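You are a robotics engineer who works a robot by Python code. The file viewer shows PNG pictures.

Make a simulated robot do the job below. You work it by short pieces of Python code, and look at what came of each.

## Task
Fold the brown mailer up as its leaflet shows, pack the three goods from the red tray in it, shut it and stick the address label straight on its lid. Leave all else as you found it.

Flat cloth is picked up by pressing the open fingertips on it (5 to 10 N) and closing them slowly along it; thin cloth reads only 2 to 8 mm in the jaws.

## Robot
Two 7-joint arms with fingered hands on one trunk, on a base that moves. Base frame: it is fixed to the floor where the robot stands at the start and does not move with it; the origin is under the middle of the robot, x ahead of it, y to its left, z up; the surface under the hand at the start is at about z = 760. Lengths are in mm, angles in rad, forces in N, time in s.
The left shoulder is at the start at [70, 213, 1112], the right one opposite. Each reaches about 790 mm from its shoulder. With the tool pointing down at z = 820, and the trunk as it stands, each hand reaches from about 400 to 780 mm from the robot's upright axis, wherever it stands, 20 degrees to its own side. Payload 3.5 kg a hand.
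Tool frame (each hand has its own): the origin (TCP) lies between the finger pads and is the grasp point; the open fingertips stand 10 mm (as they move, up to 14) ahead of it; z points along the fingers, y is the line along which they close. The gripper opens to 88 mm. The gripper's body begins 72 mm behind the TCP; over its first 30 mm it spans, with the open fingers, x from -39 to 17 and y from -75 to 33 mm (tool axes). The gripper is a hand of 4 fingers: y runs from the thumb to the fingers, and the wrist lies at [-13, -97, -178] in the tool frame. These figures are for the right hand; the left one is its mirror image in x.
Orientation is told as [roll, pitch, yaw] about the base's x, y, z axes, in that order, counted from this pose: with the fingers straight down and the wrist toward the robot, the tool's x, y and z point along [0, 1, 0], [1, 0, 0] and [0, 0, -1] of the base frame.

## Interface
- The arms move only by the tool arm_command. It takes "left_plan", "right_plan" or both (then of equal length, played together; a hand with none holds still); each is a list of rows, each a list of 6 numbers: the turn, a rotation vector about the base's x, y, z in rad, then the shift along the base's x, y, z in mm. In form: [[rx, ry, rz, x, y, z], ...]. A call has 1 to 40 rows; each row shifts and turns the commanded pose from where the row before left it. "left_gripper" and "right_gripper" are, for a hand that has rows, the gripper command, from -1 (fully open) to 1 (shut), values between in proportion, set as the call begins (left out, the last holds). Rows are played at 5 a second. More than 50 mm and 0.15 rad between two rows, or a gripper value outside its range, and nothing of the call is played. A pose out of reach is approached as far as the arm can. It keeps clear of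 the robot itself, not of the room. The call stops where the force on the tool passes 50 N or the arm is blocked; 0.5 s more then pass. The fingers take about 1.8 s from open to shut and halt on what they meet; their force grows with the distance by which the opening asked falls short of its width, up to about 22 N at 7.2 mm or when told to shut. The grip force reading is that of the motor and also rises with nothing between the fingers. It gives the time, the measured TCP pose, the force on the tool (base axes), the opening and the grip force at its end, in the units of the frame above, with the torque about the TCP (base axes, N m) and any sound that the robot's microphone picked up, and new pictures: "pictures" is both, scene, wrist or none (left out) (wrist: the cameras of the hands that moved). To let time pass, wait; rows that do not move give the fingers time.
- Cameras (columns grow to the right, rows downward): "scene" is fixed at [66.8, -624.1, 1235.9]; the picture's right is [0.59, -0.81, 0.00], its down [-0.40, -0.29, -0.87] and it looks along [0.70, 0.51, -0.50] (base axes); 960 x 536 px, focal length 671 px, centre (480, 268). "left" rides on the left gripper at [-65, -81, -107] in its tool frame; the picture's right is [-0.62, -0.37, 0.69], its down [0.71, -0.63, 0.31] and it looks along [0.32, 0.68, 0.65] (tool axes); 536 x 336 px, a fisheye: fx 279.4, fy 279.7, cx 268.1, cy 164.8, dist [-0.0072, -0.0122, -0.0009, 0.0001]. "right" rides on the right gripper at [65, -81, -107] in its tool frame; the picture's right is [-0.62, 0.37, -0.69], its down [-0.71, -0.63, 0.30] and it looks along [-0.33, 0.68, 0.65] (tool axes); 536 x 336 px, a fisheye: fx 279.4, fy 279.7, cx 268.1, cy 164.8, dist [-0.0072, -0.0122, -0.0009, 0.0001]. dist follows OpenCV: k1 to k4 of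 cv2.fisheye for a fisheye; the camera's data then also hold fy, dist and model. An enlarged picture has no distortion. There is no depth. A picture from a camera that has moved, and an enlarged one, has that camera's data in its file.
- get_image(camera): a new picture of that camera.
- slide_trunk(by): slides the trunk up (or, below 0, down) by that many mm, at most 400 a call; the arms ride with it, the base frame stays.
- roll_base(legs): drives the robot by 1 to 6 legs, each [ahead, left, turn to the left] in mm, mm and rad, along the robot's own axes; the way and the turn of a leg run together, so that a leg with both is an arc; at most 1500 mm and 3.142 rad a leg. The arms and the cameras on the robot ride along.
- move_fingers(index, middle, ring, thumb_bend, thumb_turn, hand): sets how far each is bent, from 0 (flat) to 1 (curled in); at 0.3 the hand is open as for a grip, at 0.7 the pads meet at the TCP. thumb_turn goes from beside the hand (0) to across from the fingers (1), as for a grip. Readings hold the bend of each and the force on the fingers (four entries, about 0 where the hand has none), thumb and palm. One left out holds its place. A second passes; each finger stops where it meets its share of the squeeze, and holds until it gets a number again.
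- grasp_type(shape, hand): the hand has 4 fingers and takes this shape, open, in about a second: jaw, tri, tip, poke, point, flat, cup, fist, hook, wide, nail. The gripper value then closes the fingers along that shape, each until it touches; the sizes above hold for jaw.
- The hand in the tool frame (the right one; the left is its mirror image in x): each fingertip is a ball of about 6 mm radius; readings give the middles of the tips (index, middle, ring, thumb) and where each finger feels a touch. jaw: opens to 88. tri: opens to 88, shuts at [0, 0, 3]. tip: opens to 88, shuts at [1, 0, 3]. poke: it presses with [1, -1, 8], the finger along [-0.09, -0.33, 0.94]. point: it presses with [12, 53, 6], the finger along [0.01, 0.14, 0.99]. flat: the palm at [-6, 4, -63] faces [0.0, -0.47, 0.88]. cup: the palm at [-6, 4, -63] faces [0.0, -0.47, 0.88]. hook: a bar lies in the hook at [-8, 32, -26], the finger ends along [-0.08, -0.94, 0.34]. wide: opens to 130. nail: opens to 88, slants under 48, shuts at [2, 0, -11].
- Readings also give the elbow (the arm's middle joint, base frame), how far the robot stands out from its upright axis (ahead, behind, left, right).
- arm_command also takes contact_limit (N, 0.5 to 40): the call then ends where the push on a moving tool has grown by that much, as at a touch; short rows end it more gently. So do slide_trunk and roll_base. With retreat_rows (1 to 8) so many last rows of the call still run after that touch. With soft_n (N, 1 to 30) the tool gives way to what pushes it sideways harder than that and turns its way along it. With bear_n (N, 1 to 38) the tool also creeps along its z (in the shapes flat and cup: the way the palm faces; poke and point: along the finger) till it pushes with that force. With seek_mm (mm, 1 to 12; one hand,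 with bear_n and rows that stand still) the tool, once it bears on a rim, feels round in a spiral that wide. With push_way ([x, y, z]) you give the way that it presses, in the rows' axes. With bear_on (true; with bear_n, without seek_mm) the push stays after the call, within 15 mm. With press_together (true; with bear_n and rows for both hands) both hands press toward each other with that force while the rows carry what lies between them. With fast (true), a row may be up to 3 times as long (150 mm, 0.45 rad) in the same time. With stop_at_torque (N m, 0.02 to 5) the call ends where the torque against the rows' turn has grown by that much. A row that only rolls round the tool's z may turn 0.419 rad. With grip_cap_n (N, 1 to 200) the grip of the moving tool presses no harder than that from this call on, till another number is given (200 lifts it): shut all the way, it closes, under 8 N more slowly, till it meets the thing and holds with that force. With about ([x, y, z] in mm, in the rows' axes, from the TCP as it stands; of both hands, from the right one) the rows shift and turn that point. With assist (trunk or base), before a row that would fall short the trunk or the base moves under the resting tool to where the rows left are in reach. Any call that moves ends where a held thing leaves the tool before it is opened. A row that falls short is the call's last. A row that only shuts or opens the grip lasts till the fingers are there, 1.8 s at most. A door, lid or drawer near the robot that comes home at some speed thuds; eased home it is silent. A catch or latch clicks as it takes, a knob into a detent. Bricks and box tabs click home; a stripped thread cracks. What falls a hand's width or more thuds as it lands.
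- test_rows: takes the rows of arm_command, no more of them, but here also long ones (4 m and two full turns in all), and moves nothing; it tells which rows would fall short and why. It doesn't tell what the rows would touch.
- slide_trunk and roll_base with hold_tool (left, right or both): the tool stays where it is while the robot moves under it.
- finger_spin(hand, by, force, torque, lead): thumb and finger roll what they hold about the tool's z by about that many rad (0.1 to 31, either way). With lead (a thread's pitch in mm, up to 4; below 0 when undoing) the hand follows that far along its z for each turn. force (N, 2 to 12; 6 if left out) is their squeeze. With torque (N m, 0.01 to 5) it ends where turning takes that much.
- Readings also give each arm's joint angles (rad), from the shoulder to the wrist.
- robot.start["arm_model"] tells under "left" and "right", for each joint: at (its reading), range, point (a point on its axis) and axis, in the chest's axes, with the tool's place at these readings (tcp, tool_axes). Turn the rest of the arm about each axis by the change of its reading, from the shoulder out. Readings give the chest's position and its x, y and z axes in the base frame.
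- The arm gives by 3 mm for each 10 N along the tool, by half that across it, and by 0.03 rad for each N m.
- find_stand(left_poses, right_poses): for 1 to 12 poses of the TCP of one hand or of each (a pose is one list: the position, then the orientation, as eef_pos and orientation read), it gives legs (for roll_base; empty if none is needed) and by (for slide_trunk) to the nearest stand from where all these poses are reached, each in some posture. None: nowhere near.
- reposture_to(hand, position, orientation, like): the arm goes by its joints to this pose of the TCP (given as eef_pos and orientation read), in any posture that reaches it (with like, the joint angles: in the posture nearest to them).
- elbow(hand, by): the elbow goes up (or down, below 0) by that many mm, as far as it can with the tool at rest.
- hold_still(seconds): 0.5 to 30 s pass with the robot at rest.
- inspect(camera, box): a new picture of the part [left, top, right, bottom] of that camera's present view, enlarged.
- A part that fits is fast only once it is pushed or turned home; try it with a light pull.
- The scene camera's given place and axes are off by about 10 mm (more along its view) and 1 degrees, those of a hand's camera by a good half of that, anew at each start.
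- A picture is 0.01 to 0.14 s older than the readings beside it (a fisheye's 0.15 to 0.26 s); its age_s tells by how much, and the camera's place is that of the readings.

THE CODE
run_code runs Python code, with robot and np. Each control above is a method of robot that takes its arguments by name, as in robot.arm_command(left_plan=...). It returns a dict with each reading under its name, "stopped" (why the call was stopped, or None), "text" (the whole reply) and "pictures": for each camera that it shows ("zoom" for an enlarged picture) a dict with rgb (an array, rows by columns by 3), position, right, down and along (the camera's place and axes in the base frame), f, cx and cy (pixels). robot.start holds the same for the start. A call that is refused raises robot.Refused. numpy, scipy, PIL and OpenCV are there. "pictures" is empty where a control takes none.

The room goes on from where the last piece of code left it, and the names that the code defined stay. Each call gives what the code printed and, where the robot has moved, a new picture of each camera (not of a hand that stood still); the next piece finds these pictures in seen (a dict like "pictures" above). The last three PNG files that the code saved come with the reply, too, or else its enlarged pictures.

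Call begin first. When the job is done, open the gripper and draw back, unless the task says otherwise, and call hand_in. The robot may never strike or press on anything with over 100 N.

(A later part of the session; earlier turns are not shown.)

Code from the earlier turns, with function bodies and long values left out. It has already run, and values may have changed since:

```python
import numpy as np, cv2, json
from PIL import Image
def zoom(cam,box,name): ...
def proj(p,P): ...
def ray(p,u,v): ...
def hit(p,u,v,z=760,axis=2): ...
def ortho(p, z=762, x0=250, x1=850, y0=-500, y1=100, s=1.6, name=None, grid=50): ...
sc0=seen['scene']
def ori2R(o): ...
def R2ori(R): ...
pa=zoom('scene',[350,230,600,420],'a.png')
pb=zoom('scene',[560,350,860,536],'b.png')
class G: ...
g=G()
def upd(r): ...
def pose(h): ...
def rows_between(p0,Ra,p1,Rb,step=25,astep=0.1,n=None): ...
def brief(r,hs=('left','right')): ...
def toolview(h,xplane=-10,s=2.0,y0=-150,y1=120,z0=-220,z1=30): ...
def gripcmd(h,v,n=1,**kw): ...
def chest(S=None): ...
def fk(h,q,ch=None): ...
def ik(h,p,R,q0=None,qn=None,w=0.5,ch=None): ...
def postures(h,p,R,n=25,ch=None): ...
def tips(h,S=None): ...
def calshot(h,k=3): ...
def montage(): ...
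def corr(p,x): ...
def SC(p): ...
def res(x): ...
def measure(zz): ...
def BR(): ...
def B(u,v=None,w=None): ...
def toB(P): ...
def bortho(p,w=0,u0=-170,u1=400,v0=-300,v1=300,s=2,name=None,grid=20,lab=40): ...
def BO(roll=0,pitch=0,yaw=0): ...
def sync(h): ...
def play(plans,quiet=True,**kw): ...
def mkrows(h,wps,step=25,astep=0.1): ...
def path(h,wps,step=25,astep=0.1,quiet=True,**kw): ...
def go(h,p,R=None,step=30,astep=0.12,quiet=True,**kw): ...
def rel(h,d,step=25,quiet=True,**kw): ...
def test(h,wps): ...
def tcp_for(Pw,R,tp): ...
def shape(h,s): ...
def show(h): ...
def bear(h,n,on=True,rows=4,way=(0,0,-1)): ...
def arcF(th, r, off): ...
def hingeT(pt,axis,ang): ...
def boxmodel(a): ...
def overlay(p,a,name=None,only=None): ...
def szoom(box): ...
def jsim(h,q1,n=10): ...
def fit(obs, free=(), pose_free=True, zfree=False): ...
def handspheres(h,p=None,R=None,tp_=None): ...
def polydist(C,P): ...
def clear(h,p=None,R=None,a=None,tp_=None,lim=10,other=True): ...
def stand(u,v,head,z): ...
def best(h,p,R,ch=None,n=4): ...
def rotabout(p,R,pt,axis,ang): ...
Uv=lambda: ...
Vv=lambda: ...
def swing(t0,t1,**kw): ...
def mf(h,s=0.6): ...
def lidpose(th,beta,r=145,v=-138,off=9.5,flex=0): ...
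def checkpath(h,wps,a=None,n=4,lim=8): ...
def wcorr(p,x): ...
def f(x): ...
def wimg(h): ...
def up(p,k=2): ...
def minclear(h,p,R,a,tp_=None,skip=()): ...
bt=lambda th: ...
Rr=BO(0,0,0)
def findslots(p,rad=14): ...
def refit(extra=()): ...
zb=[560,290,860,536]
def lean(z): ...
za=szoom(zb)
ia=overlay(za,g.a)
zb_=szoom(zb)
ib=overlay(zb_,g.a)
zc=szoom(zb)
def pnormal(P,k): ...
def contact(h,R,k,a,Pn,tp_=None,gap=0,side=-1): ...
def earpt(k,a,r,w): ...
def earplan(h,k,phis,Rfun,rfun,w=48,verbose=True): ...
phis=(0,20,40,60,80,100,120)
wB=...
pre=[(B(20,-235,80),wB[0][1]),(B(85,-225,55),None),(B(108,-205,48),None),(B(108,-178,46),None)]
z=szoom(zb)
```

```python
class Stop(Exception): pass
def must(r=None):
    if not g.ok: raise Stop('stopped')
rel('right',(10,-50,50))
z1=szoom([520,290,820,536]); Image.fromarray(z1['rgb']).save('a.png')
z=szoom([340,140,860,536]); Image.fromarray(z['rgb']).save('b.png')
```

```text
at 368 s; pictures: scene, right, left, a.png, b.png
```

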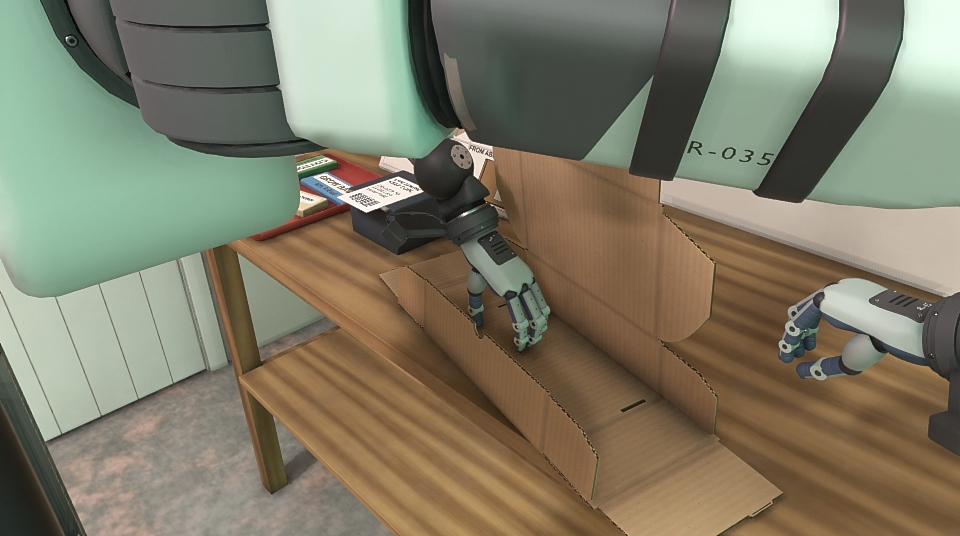

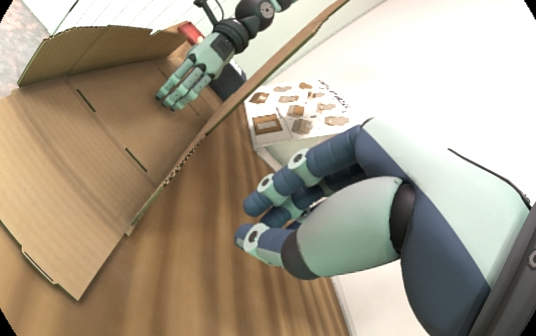

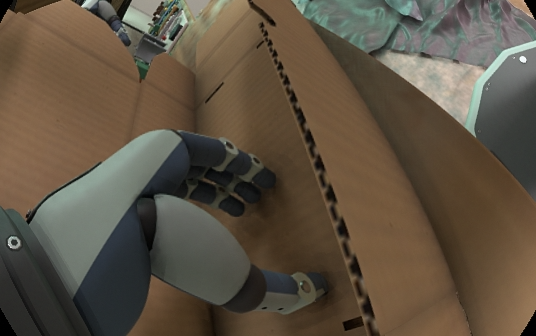

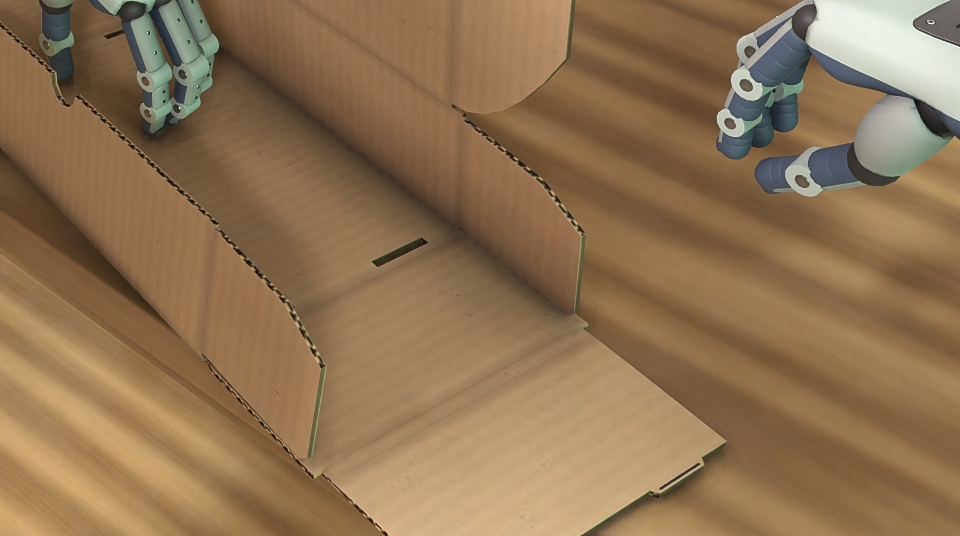

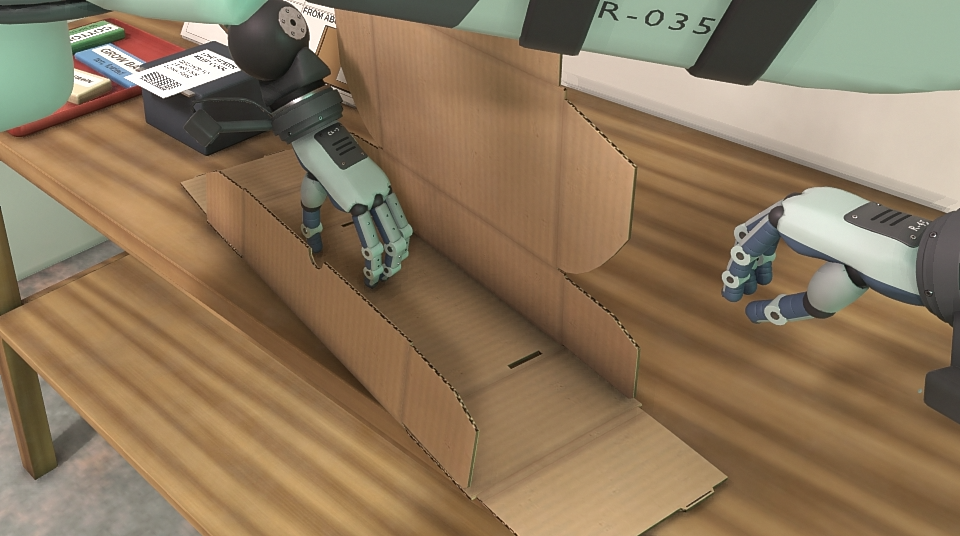

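```python
fit([(z1,'slot0r',None,(400,251)),(z1,'Ir',2,(726,442)),(z1,'Or',2,(588,324)),(z1,'Or',3,(317,474)),(z,'Il',11,(181,183)),(z1,'eBr',3,(583,234)),(z1,'eBr',5,(465,117)),(z1,'eFr',3,(324,366)),(z,'L',1,(563,87)),(z,'Wr',5,(636,167))],free=('B','F','L','eBr','Wr'))
overlay(z1,g.a,'ov1.png'); show('left')
sc=SC(sc0)
TAB=np.array([hit(sc,180,191,760),hit(SC(pb),254,470,760)]); print('table edge',TAB.round(),toB(TAB).round())
DISP=np.array([hit(SC(pa),262,70,760),hit(SC(pa),417,10,760),hit(sc,353,231,760)]); print('disp',DISP.round(),toB(DISP).round())
LEAF=np.array([hit(SC(pa),676,12,760),hit(sc,380,167,760)]); print('leaf',LEAF.round(),toB(LEAF).round())
```

```text
bc [ 596.4 -313.9  763. ] yaw -22.55 {'B': np.float64(95.9), 'F': np.float64(90.4), 'L': np.float64(0.7), 'eBr': np.float64(2.0), 'Wr': np.float64(0.5)} res [-0.2 -0.8 -0.5  0.1 -1.2 -2.  -0.6 -1.3 -0.3  0.1 -0.1 -0.2 -0.2 -0.
  0.2  0.4  2.   4.2  1.   2.1]
l tcp [-10.9, 58.9, 9.6] tips [[-6.6, 23.5, 6.9], [6.6, 27.6, 6.7], [19.7, 30.2, 9.5], [-20.0, 93.3, 7.3]] F [-1.5, -0.4, 16.6] ff [0.0, 10.1, 0.1, 0.1, 6.3, 0.0] w 57.3 q [1.63, 0.3, 0.61, 1.76, -0.03, 0.02, -1.71]
table edge [[ 658.  476.  760.]
 [ 464. -493.  760.]] [[-246.  753.   -3.]
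 [ -54. -216.   -3.]]
disp [[699. -13. 760.]
 [799. -38. 760.]
 [718.  99. 760.]] [[-21. 318.  -3.]
 [ 82. 333.  -3.]
 [-46. 428.  -3.]]
leaf [[ 877. -157.  760.]
 [ 946.  254.  760.]] [[199. 252.  -3.]
 [105. 658.  -3.]]
at 368 s; pictures: ov1.png
```

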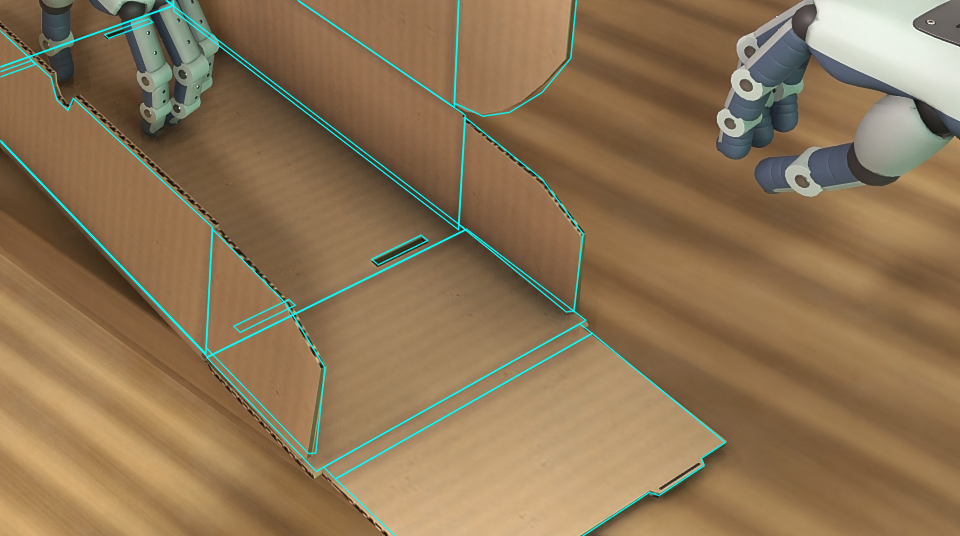

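```python
def lift(h,d=12):
    sync(h); rel(h,(0,0,d),step=6); sync(h)
def press(h,u,v,R,n=16,w0=30):
    go(h,B(u,v,w0),R); go(h,B(u,v,11.5),step=6); bear(h,n,rows=8)
lift('left',15)
press('left',2,15,BO(0,0,-1.57),n=12,w0=26)
clear('left',lim=25)
p_,R_=g.cmd['left']; piv=B(toB(tips('left')[1])*[1,1,0])
for d_ in (3,6):
    P2=rotabout(p_,R_,piv,Vv(),np.radians(d_)); clear('left',*P2,lim=15)
wB=earplan('right','eBr',phis,lambda ph:BO(np.interp(ph,[0,90],[0.4,0]),np.interp(ph,[0,60,120],[-0.45,-0.7,-0.8]),1.57),lambda ph:np.interp(ph,[0,40,120],[56,55,62]),w=26)
```

```text
l tcp [2.9, 12.6, 10.6] tips [[-1.7, -22.8, 7.8], [12.7, -21.0, 7.0], [25.4, -22.9, 10.2], [3.1, 47.8, 7.3]] F [-0.7, 1.9, 10.7] ff [0.0, 5.8, 0.1, 0.0, 5.4, 0.0] w 57.9 q [1.62, 0.12, 0.62, 1.56, -0.01, -0.21, -1.76]
base:f0 12,tip0 1,f1 11,tip1 0,f2 14,tip2 4,thumb 18,tip3 1 | L:wrist -5,link 10,flange 9,palm 20 | T:wrist 3 | Wl:wrist -5,link 20 | table tip1 3 | hand f2-tip0 200
base:f0 12,tip0 2,f1 11,tip1 0,f2 13,tip2 3,tip3 1 | L:wrist -14,link 2,flange 2,palm 15 | T:wrist -3 | Wl:wrist -14,link 14 | table tip1 3 | hand f2-tip0 199
base:f0 13,tip0 3,f1 11,tip1 0,f2 12,tip2 2,tip3 2 | L:wrist -24,link -6,flange -4,palm 10 | T:wrist -8 | Wl:wrist -24,link 8 | table tip1 3 | hand f2-tip0 199
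0 [  89. -175.   26.] tip0 (np.float64(15.0), 'Or:tip3') 0.58
20 [  71. -177.   24.] tip0 (np.float64(10.4), 'Or:tip3') 0.69
40 [  53. -173.   23.] tip0 (np.float64(8.0), 'Or:tip3') 0.78
60 [  35. -163.   21.] f0 (np.float64(5.7), 'Or:tip3') 0.87
80 [  21. -147.   19.] f0 (np.float64(4.1), 'Or:tip3') 0.73
100 [  12. -130.   18.] f2 (np.float64(3.1), 'Or:tip3') 0.66
120 [   7. -114.   18.] f2 (np.float64(2.4), 'base:tip3') 0.63
at 373 s; pictures: scene, left
```

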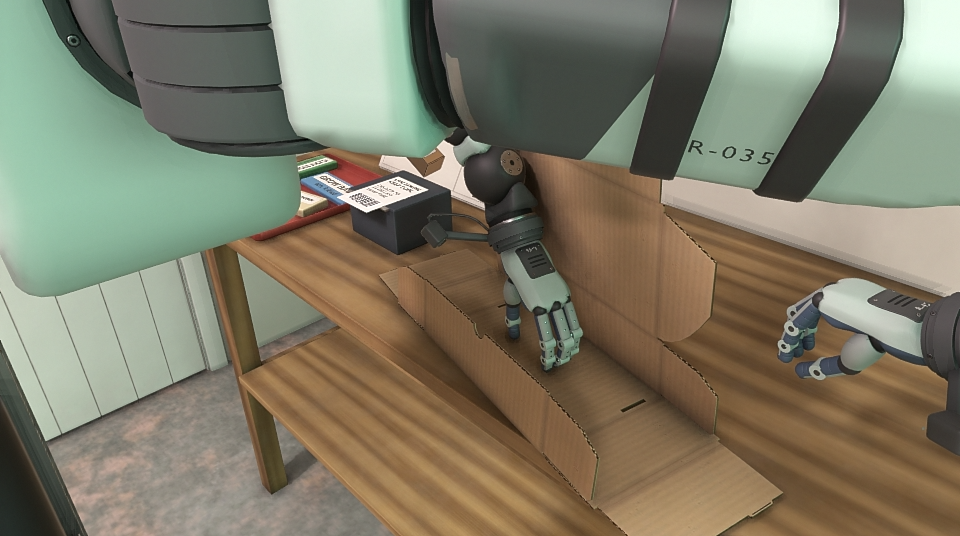

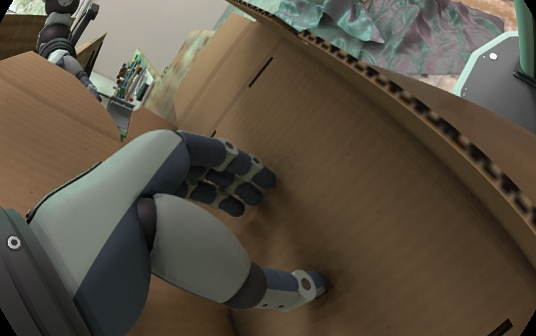

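```python
P2=rotabout(p_,R_,piv,Vv(),np.radians(8))
path('left',[P2],astep=0.02); bear('left',17,rows=6)
z1=szoom([520,190,820,460]); g.a.update(B=88,L=0); overlay(z1,g.a,'ov1.png');
```

```text
l tcp [4.1, 13.3, 10.5] tips [[-1.1, -22.2, 9.0], [13.1, -20.5, 6.2], [26.1, -22.3, 7.8], [3.1, 48.0, 7.9]] F [-3.2, 5.2, 18.1] ff [0.0, 17.6, 0.1, 0.0, 0.0, 0.0] w 55.4 q [1.58, 0.1, 0.64, 1.43, 0.0, -0.41, -1.69]
at 376 s; pictures: scene, left, ov1.png
```

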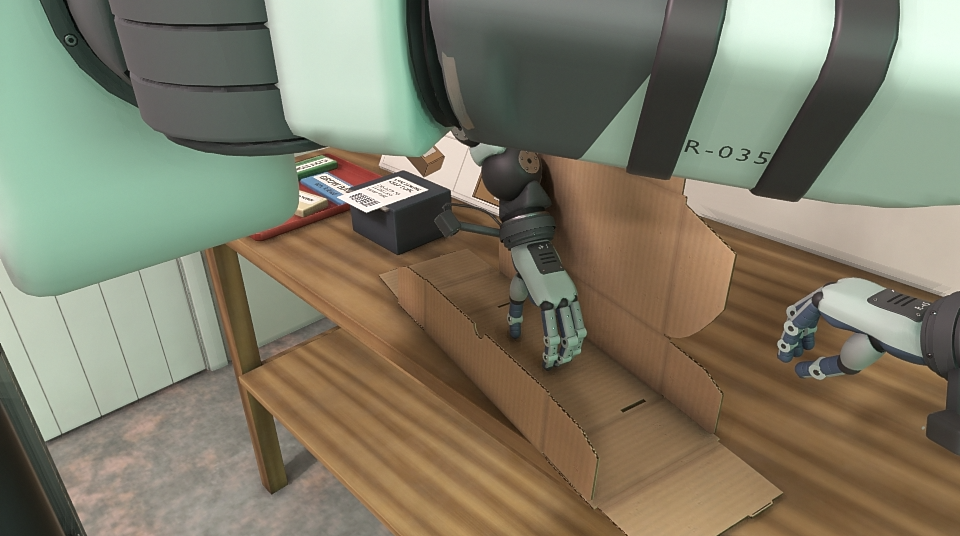

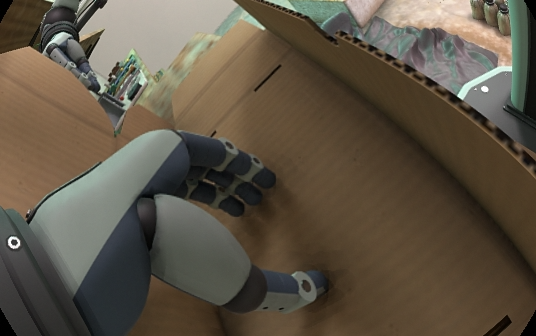

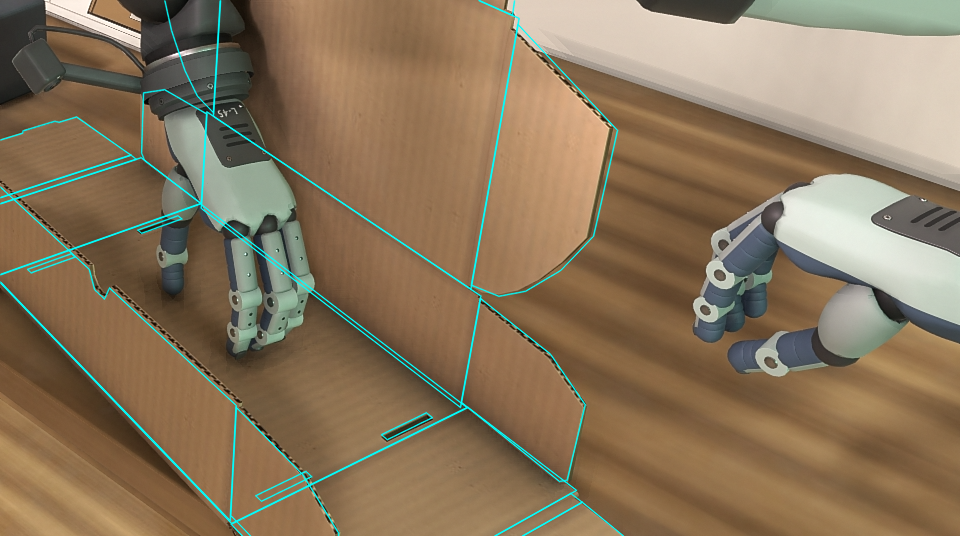

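```python
p_,R_=g.cmd['left']; P2=rotabout(p_,R_,piv,Uv(),np.radians(-2)); path('left',[P2],astep=0.02); bear('left',17,rows=5)
wB=earplan('right','eBr',phis,lambda ph:BO(np.interp(ph,[0,90],[0.4,0]),np.interp(ph,[0,60,120],[-0.45,-0.7,-0.8]),1.57),lambda ph:np.interp(ph,[0,40,120],[56,55,62]),w=32,verbose=False)
p0_=toB(wB[0][0]); print(p0_)
pre=[(B(p0_+[25,-40,20]),wB[0][1]),(B(p0_+[12,0,0]),None)]
test('right',pre+wB)
path('right',pre,step=20,quiet=False); must()
for w_ in wB[:4]:
    path('right',[w_],step=7,quiet=False,contact_limit=3); must()
    if np.linalg.norm(g.S['right_force'])>4: break
z=szoom([520,290,820,536]); g.a.update(eBr=60,B=90); overlay(z,g.a,'ov1.png');
```

```text
l tcp [5.1, 12.3, 11.5] tips [[0.3, -23.2, 10.4], [14.5, -22.0, 7.6], [27.5, -23.1, 9.0], [5.0, 48.2, 8.2]] F [-1.2, -0.6, 17.0] ff [0.0, 3.3, 0.0, 0.0, 13.2, 0.0] w 57.1 q [1.58, 0.11, 0.64, 1.42, -0.01, -0.42, -1.69]
[  92.78866482 -175.           30.48591825]
every row is in reach
r tcp [104.9, -174.1, 29.7] tips [[98.7, -165.4, 31.2], [111.5, -164.9, 26.8], [126.1, -162.8, 24.0], [103.9, -180.7, 22.6]] F [-0.9, 0.3, 0.8] ff [0.1, 0.1, 0.0, 0.1, 0.0, 0.1] w 3.6 q [1.14, 0.57, 1.04, 0.56, -0.03, -1.51, -1.9]
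r tcp [92.1, -173.5, 30.7] tips [[85.9, -164.8, 32.2], [98.7, -164.2, 27.8], [113.3, -162.2, 24.9], [91.1, -180.1, 23.7]] F [0.4, 0.5, 0.3] ff [0.0, 0.0, 0.0, 0.1, 0.1, 0.0] w 3.6 q [1.18, 0.64, 1.01, 0.72, -0.04, -1.43, -1.91]
r tcp [75.4, -177.1, 30.9] tips [[69.5, -168.3, 32.7], [82.6, -168.0, 29.3], [97.5, -166.5, 27.7], [74.7, -183.0, 23.2]] F [0.6, -1.0, -0.7] ff [1.0, 0.0, 0.0, 0.1, 0.1, 0.0] w 3.6 q [1.16, 0.77, 1.06, 0.92, -0.11, -1.32, -1.96]
r tcp [58.6, -172.8, 31.7] tips [[53.1, -166.2, 33.9], [66.3, -164.1, 31.4], [81.3, -163.2, 31.0], [57.8, -179.3, 25.0]] F [1.1, -0.7, -0.5] ff [1.3, 0.1, 0.0, 0.0, 0.0, 0.0] w 3.5 q [1.11, 0.88, 1.11, 1.08, -0.19, -1.22, -2.01]
r tcp [39.5, -164.5, 31.5] tips [[34.3, -157.8, 33.9], [47.7, -156.2, 32.5], [62.7, -156.1, 33.1], [38.9, -170.3, 24.2]] F [0.9, -0.7, -0.9] ff [0.8, 0.0, 0.0, 0.1, 0.0, 0.0] w 3.8 q [1.02, 0.95, 1.17, 1.2, -0.29, -1.14, -2.05]
at 385 s; pictures: scene, right, ov1.png
```

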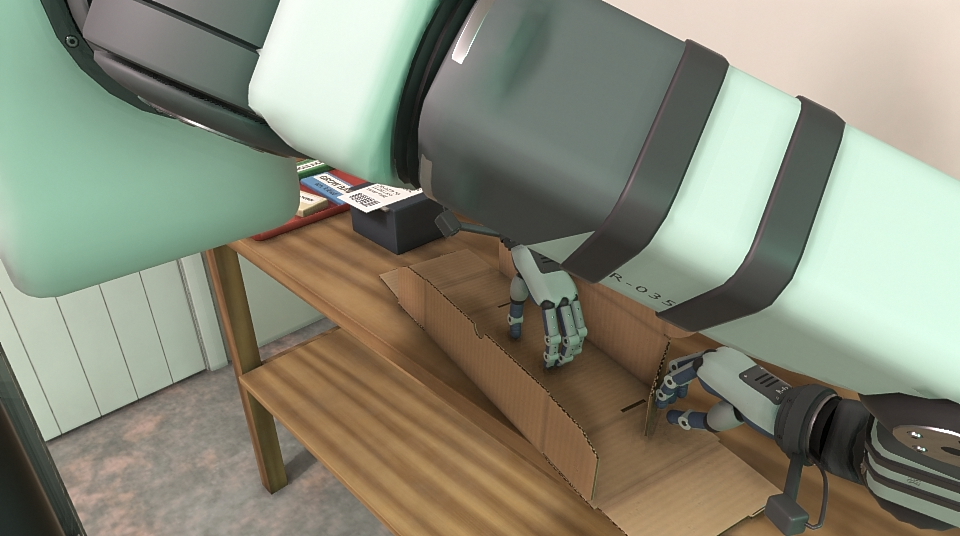

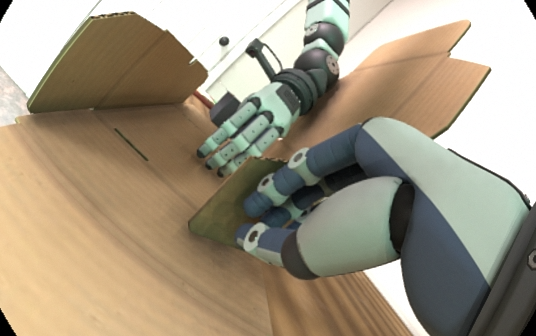

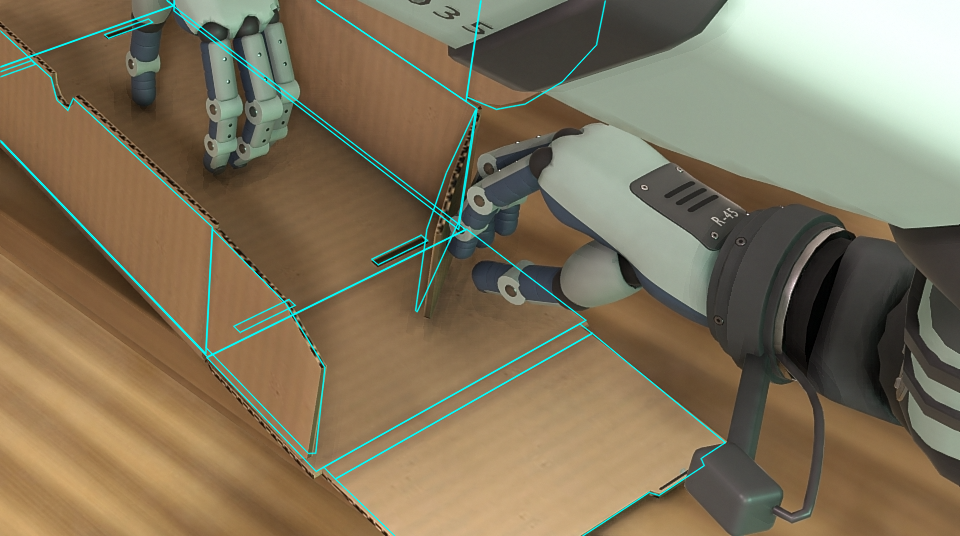

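```python
RB=lambda ph:BO(np.interp(ph,[0,90],[0.4,0]),np.interp(ph,[0,60,120],[-0.45,-0.7,-0.8]),1.57)
wB2=earplan('right','eBr',(80,100,112,124),RB,lambda ph:np.interp(ph,[0,40,120],[56,55,60]),w=32,verbose=False)
for w_ in wB2:
    path('right',[w_],step=7,quiet=False,contact_limit=3); must()
z=szoom([520,290,820,536]); g.a.update(eBr=120,B=90); overlay(z,g.a,'ov1.png')
upd(robot.hold_still(seconds=3))
path('right',wB2[-2::-1],step=8); rel('right',(0,-35,10))
z=szoom([520,290,820,536]); g.a.update(eBr=90,B=90); overlay(z,g.a,'ov2.png');
```

```text
r tcp [24.9, -146.2, 30.5] tips [[19.9, -138.0, 32.8], [33.7, -138.7, 32.4], [48.4, -139.3, 33.8], [24.4, -151.8, 23.0]] F [0.5, -1.0, 0.1] ff [0.1, 1.1, 0.0, 0.0, 0.0, 0.0] w 3.2 q [0.99, 1.0, 1.16, 1.35, -0.36, -1.0, -2.11]
r tcp [13.2, -127.5, 30.4] tips [[8.4, -119.2, 32.8], [23.1, -119.4, 33.4], [36.8, -121.5, 34.9], [12.8, -132.7, 22.7]] F [0.8, -0.5, -1.1] ff [0.0, 0.7, 0.0, 0.0, 0.0, 0.0] w 3.2 q [0.94, 1.0, 1.17, 1.41, -0.42, -0.93, -2.14]
r tcp [13.8, -119.1, 31.6] tips [[8.9, -110.9, 34.2], [23.6, -111.1, 34.7], [35.8, -113.7, 36.0], [13.4, -124.2, 23.8]] F [-0.8, -0.9, 0.0] ff [0.0, 0.0, 1.2, 0.1, 0.1, 0.0] w 3.1 q [0.92, 0.98, 1.18, 1.4, -0.44, -0.93, -2.13]
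r tcp [12.4, -108.0, 32.3] tips [[7.5, -99.8, 35.0], [22.2, -100.0, 35.5], [35.6, -102.9, 38.3], [12.0, -113.0, 24.4]] F [-0.1, -1.3, -0.3] ff [0.1, 0.0, 1.1, 0.0, 0.1, 0.0] w 3.8 q [0.88, 0.97, 1.25, 1.41, -0.38, -0.92, -2.17]
at 396 s; pictures: scene, right, ov1.png, ov2.png
```

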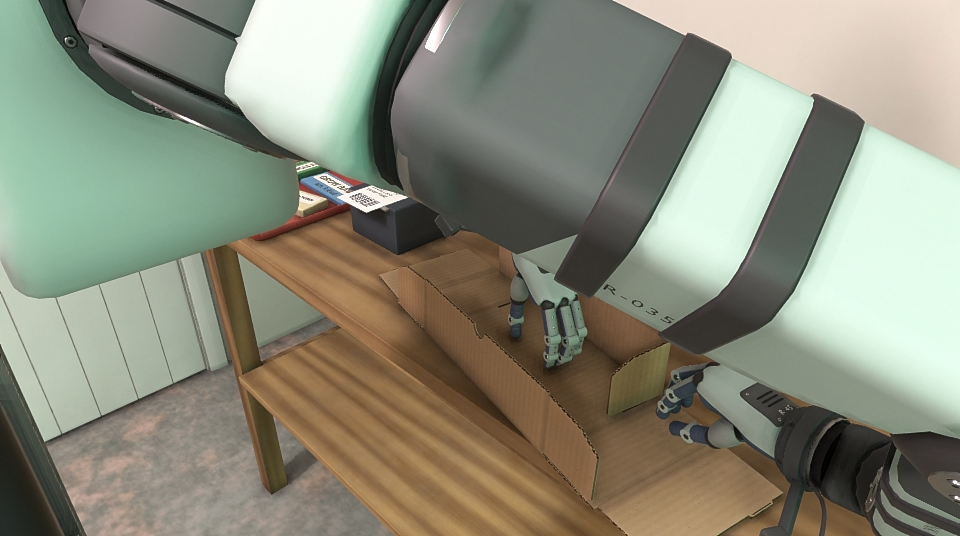

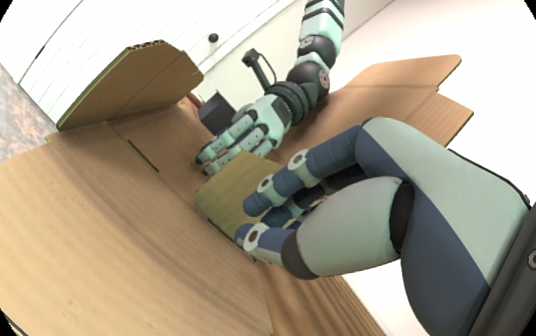

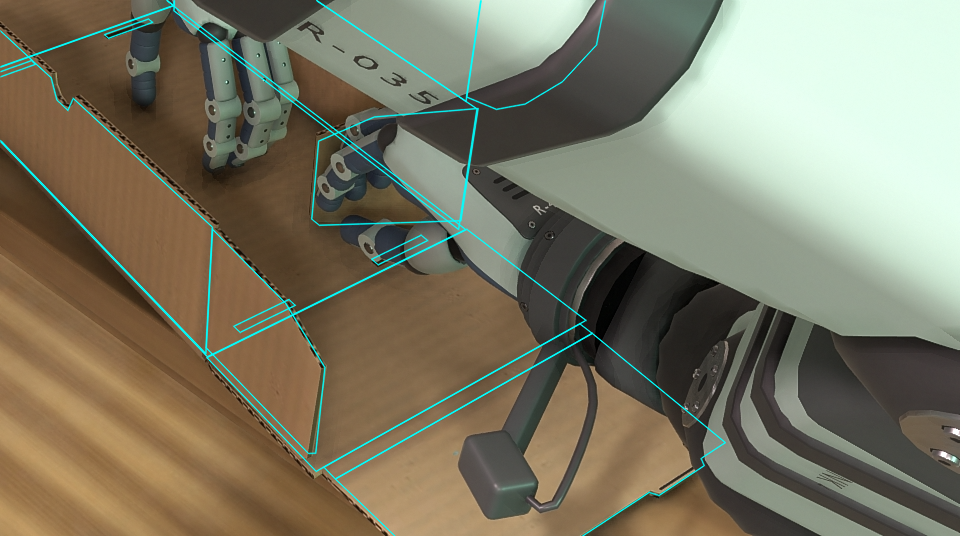

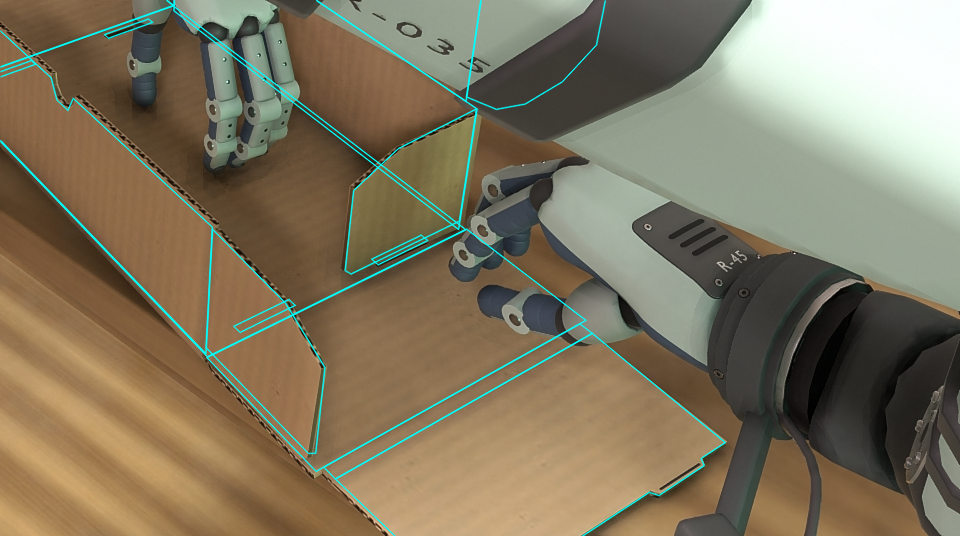

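```python
g.a.update(eBr=92,B=89)
rel('right',(-10,-40,60))
lift('left',15)
press('left',-46,5,BO(0,0,-1.57),n=12,w0=26)
p_,R_=g.cmd['left']; piv=B(toB(tips('left')[0])*[1,1,0])
for d_ in (0,-5,-9):
    P2=rotabout(p_,R_,piv,Vv(),np.radians(d_)); clear('left',*P2,lim=12)
RF=lambda ph:BO(np.interp(ph,[0,90],[-0.3,0]),np.interp(ph,[0,60,120],[-0.6,-0.7,-0.8]),np.interp(ph,[0,90,124],[1.1,1.5,1.65]))
wF=earplan('right','eFr',(0,20,40,60,80,100,112,124),RF,lambda ph:np.interp(ph,[0,120],[52,42]),w=32)
```

```text
l tcp [-44.7, 3.4, 8.3] tips [[-49.3, -31.1, 5.5], [-35.8, -30.6, 5.7], [-22.2, -32.0, 8.3], [-44.4, 39.0, 6.3]] F [-0.5, 0.8, 11.8] ff [1.1, 7.1, 0.0, 0.0, 3.6, 0.0] w 55.2 q [1.64, 0.12, 0.6, 1.74, -0.04, -0.04, -1.76]
base:f0 9,tip0 -1,f1 9,tip1 -1,f2 12,tip2 2,tip3 -0 | table tip0 2 | hand f2-tip0 165
base:f0 9,tip0 -1,f1 11,tip1 0,tip2 4,tip3 0 | F:palm 6,f0 6,thumb 6 | table tip0 2 | hand f2-tip0 165
base:f0 9,tip0 -1,f1 11,tip1 1,tip2 6,tip3 0 | F:palm 1,f0 1,thumb 1 | table tip0 2 | hand f2-tip0 165
0 [-107. -171.   31.] f2 (np.float64(32.4), 'Or:tip1') 0.25
20 [ -87. -176.   31.] f2 (np.float64(20.1), 'Or:tip3') 0.42
40 [ -66. -173.   31.] f2 (np.float64(17.3), 'Or:tip3') 0.54
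60 [ -47. -161.   31.] f2 (np.float64(17.0), 'Or:tip3') 0.61
80 [ -36. -144.   31.] f1 (np.float64(16.7), 'Or:tip3') 0.65
100 [ -31. -129.   31.] f0 (np.float64(7.5), 'eBr:f2') 0.66
112 [ -31. -120.   31.] f0 (np.float64(5.1), 'eBr:f2') 0.67
124 [ -32. -111.   31.] f0 (np.float64(11.0), 'eBr:f2') 0.68
at 402 s; pictures: scene, right, left
```

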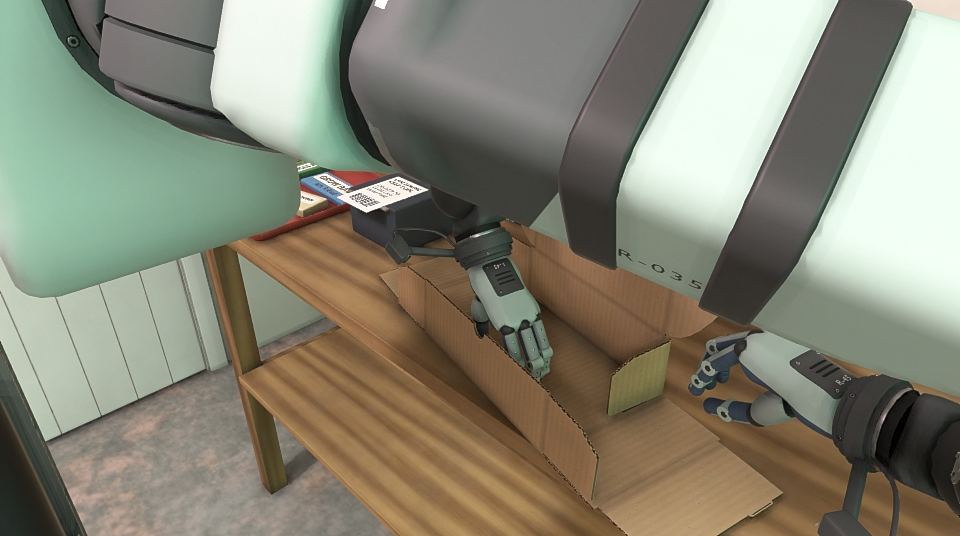

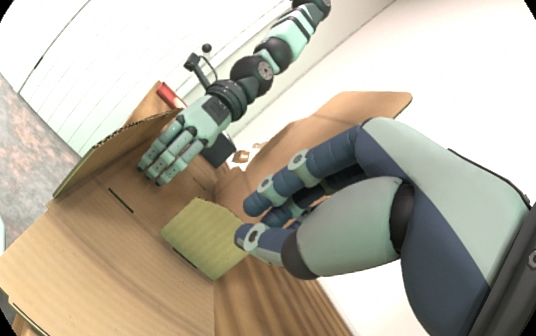

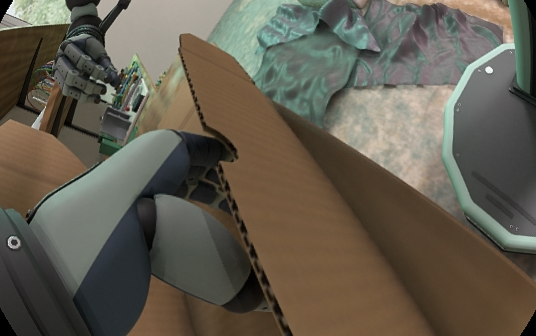

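```python
lift('left',10)
press('left',-56,5,BO(0,0,-1.57),n=12,w0=20)
p_,R_=g.cmd['left']; piv=B(toB(tips('left')[0])*[1,1,0])
P2=rotabout(p_,R_,piv,Vv(),np.radians(-3.5)); path('left',[P2],astep=0.02); bear('left',17,rows=5); clear('left',lim=8)
RF=lambda ph:BO(np.interp(ph,[0,80],[-0.45,0]),np.interp(ph,[0,60,120],[-0.6,-0.75,-0.8]),np.interp(ph,[0,90,124],[1.15,1.5,1.65]))
wF=earplan('right','eFr',(0,20,40,60,80,100,112,124),RF,lambda ph:np.interp(ph,[0,120],[52,42]),w=32)
p0_=toB(wF[0][0])
pre=[(B(-30,-235,100),BO(0,-0.5,1.3)),(B(p0_+[-15,-55,50]),wF[0][1]),(B(p0_+[-15,0,0]),None)]
checkpath('right',pre,n=2); test('right',pre+wF)
```

```text
l tcp [-55.6, 2.9, 9.7] tips [[-61.2, -31.7, 6.5], [-46.0, -30.7, 7.8], [-33.2, -32.6, 9.4], [-55.9, 38.5, 6.3]] F [0.1, 1.4, 13.9] ff [0.1, 6.0, 0.0, 0.0, 8.3, 0.1] w 57.0 q [1.64, 0.12, 0.58, 1.78, -0.05, -0.0, -1.76]
l tcp [-56.4, 3.3, 9.8] tips [[-61.0, -29.8, 5.0], [-47.9, -32.5, 7.7], [-34.0, -32.1, 11.0], [-56.9, 37.2, 6.8]] F [-0.8, 2.1, 18.3] ff [10.2, 0.1, 0.0, 0.0, 8.9, 0.0] w 59.6 q [1.65, 0.12, 0.57, 1.82, -0.07, 0.07, -1.79]
base:tip0 -1,tip1 1,tip2 4,tip3 0 | F:palm -2,f0 -2,thumb -1 | table tip0 2 | hand f2-tip0 167
0 [-104. -171.   31.] tip2 (np.float64(31.1), 'Or:tip3') 0.14
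20 [ -85. -175.   31.] f2 (np.float64(19.1), 'Or:tip3') 0.32
40 [ -65. -172.   31.] f2 (np.float64(17.1), 'Or:tip3') 0.46
60 [ -47. -161.   31.] f2 (np.float64(16.7), 'Or:tip3') 0.53
80 [ -36. -144.   31.] f1 (np.float64(16.5), 'Or:tip3') 0.61
100 [ -31. -129.   31.] f0 (np.float64(7.5), 'eBr:f2') 0.64
112 [ -31. -120.   31.] f0 (np.float64(5.1), 'eBr:f2') 0.66
124 [ -32. -111.   31.] f0 (np.float64(11.0), 'eBr:f2') 0.68
table tip3 90 | hand tip0-f2 169
table tip3 90 | hand tip0-f2 174
table tip3 81 | hand f0-f1 169
table tip3 71 | hand f0-f0 171
table tip3 46 | hand f0-f0 140
table tip3 21 | hand f0-f0 110
every row is in reach
every row is in reach
at 409 s; pictures: scene, left
```

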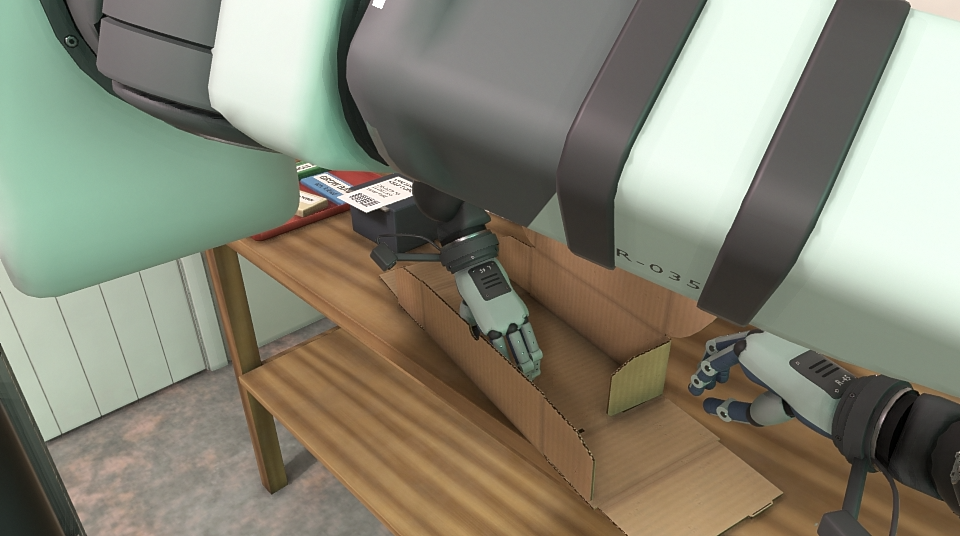

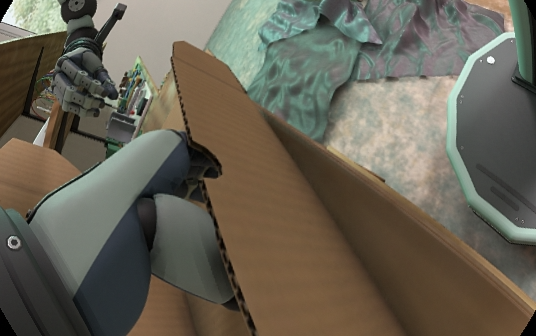

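```python
g.a['F']=87
wF=earplan('right','eFr',(0,20,40,60,80,100,112,124),RF,lambda ph:np.interp(ph,[0,120],[52,42]),w=32,verbose=False)
for w_ in pre:
    path('right',[w_],step=20,quiet=False); must()
for w_ in wF:
    path('right',[w_],step=7,quiet=False,contact_limit=3); must()
    if np.linalg.norm(g.S['right_force'])>3.5: raise Stop('force')
upd(robot.hold_still(seconds=3))
wr=up(wimg('right')); g.a['eFr']=120; overlay(wr,g.a,'ov1.png')
path('right',wF[-2:-5:-1],step=8); rel('right',(0,-35,10))
wr=up(wimg('right')); g.a['eFr']=90; overlay(wr,g.a,'ov2.png');
```

```text
r tcp [-31.8, -235.2, 99.0] tips [[-34.2, -225.6, 99.1], [-20.1, -229.5, 99.7], [-7.7, -234.9, 103.2], [-34.1, -241.9, 93.0]] F [0.8, -0.7, -0.3] ff [0.0, 0.0, 0.1, 0.0, 0.0, 0.0] w 3.8 q [1.38, 1.61, 0.96, 1.97, 0.06, -0.61, -2.33]
r tcp [-119.7, -225.3, 80.9] tips [[-118.3, -215.5, 80.5], [-107.9, -224.1, 86.3], [-100.6, -233.2, 94.0], [-121.9, -231.3, 74.2]] F [0.8, 0.1, -0.2] ff [0.0, 0.1, 0.0, 0.1, 0.0, 0.0] w 3.8 q [0.99, 1.39, 0.33, 2.2, -1.24, -0.3, -2.85]
r tcp [-119.3, -169.5, 31.2] tips [[-117.9, -159.7, 30.8], [-107.4, -168.3, 36.6], [-100.2, -177.4, 44.3], [-121.5, -175.6, 24.5]] F [-0.2, 0.0, 0.1] ff [0.1, 0.0, 0.1, 0.1, 0.0, 0.0] w 3.8 q [0.59, 1.12, 0.7, 2.06, -1.32, -0.14, -2.91]
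r tcp [-107.4, -172.0, 30.0] tips [[-106.0, -162.3, 29.6], [-95.6, -170.8, 35.4], [-88.2, -179.9, 43.1], [-109.6, -178.1, 23.3]] F [-0.5, -0.5, -0.5] ff [0.0, 0.1, 0.1, 0.1, 0.1, 0.1] w 3.8 q [0.63, 1.12, 0.71, 2.04, -1.29, -0.12, -2.87]
r tcp [-88.5, -175.8, 29.2] tips [[-88.5, -165.9, 29.5], [-76.6, -173.4, 33.9], [-66.4, -182.2, 40.7], [-90.3, -181.6, 22.2]] F [-0.9, -0.5, 0.3] ff [0.0, 0.0, 0.9, 0.0, 0.0, 0.1] w 3.8 q [0.81, 1.2, 0.68, 1.97, -1.09, -0.27, -2.64]
r tcp [-67.7, -174.0, 31.7] tips [[-69.1, -164.2, 32.7], [-55.9, -170.1, 35.8], [-45.4, -177.0, 40.5], [-69.3, -179.5, 24.4]] F [-0.8, 0.0, 0.3] ff [0.0, 0.1, 0.8, 0.1, 0.0, 0.0] w 3.8 q [0.93, 1.23, 0.72, 1.87, -0.9, -0.43, -2.44]
r tcp [-48.9, -161.3, 32.2] tips [[-51.6, -152.0, 34.0], [-37.5, -155.9, 35.9], [-24.1, -161.2, 40.4], [-50.0, -166.5, 24.6]] F [-0.0, -0.4, 0.6] ff [0.0, 0.4, 0.4, 0.0, 0.1, 0.1] w 3.8 q [1.0, 1.16, 0.76, 1.72, -0.82, -0.6, -2.26]
r tcp [-37.7, -145.1, 33.8] tips [[-41.7, -136.4, 36.2], [-28.5, -139.5, 36.5], [-14.6, -140.8, 40.1], [-38.7, -150.2, 26.1]] F [-0.9, -0.0, -0.6] ff [0.0, 0.8, 0.1, 0.1, 0.0, 0.1] w 2.8 q [1.07, 1.07, 0.78, 1.61, -0.74, -0.74, -2.11]
r tcp [-32.5, -128.5, 33.0] tips [[-37.1, -120.1, 35.5], [-23.0, -121.4, 36.8], [-9.8, -122.7, 39.6], [-33.0, -133.6, 25.2]] F [0.0, -1.4, -0.7] ff [0.0, 0.8, 0.0, 0.1, 0.0, 0.0] w 3.2 q [1.07, 1.01, 0.79, 1.56, -0.74, -0.79, -2.09]
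r tcp [-33.6, -118.5, 34.3] tips [[-38.9, -112.1, 36.7], [-24.0, -110.2, 37.6], [-11.3, -111.4, 41.0], [-33.8, -123.6, 26.5]] F [0.6, -0.9, -0.5] ff [1.1, 0.1, 0.0, 0.0, 0.0, 0.1] w 3.4 q [1.09, 0.97, 0.79, 1.53, -0.72, -0.83, -2.08]
r tcp [-33.4, -109.9, 33.4] tips [[-38.6, -102.5, 36.7], [-24.2, -101.2, 36.7], [-11.4, -101.7, 40.0], [-33.4, -114.9, 25.6]] F [0.6, -1.2, 0.2] ff [1.3, 0.1, 0.1, 0.0, 0.0, 0.0] w 3.8 q [1.09, 0.93, 0.8, 1.5, -0.71, -0.87, -2.07]
at 428 s; pictures: scene, right, ov1.png, ov2.png
```

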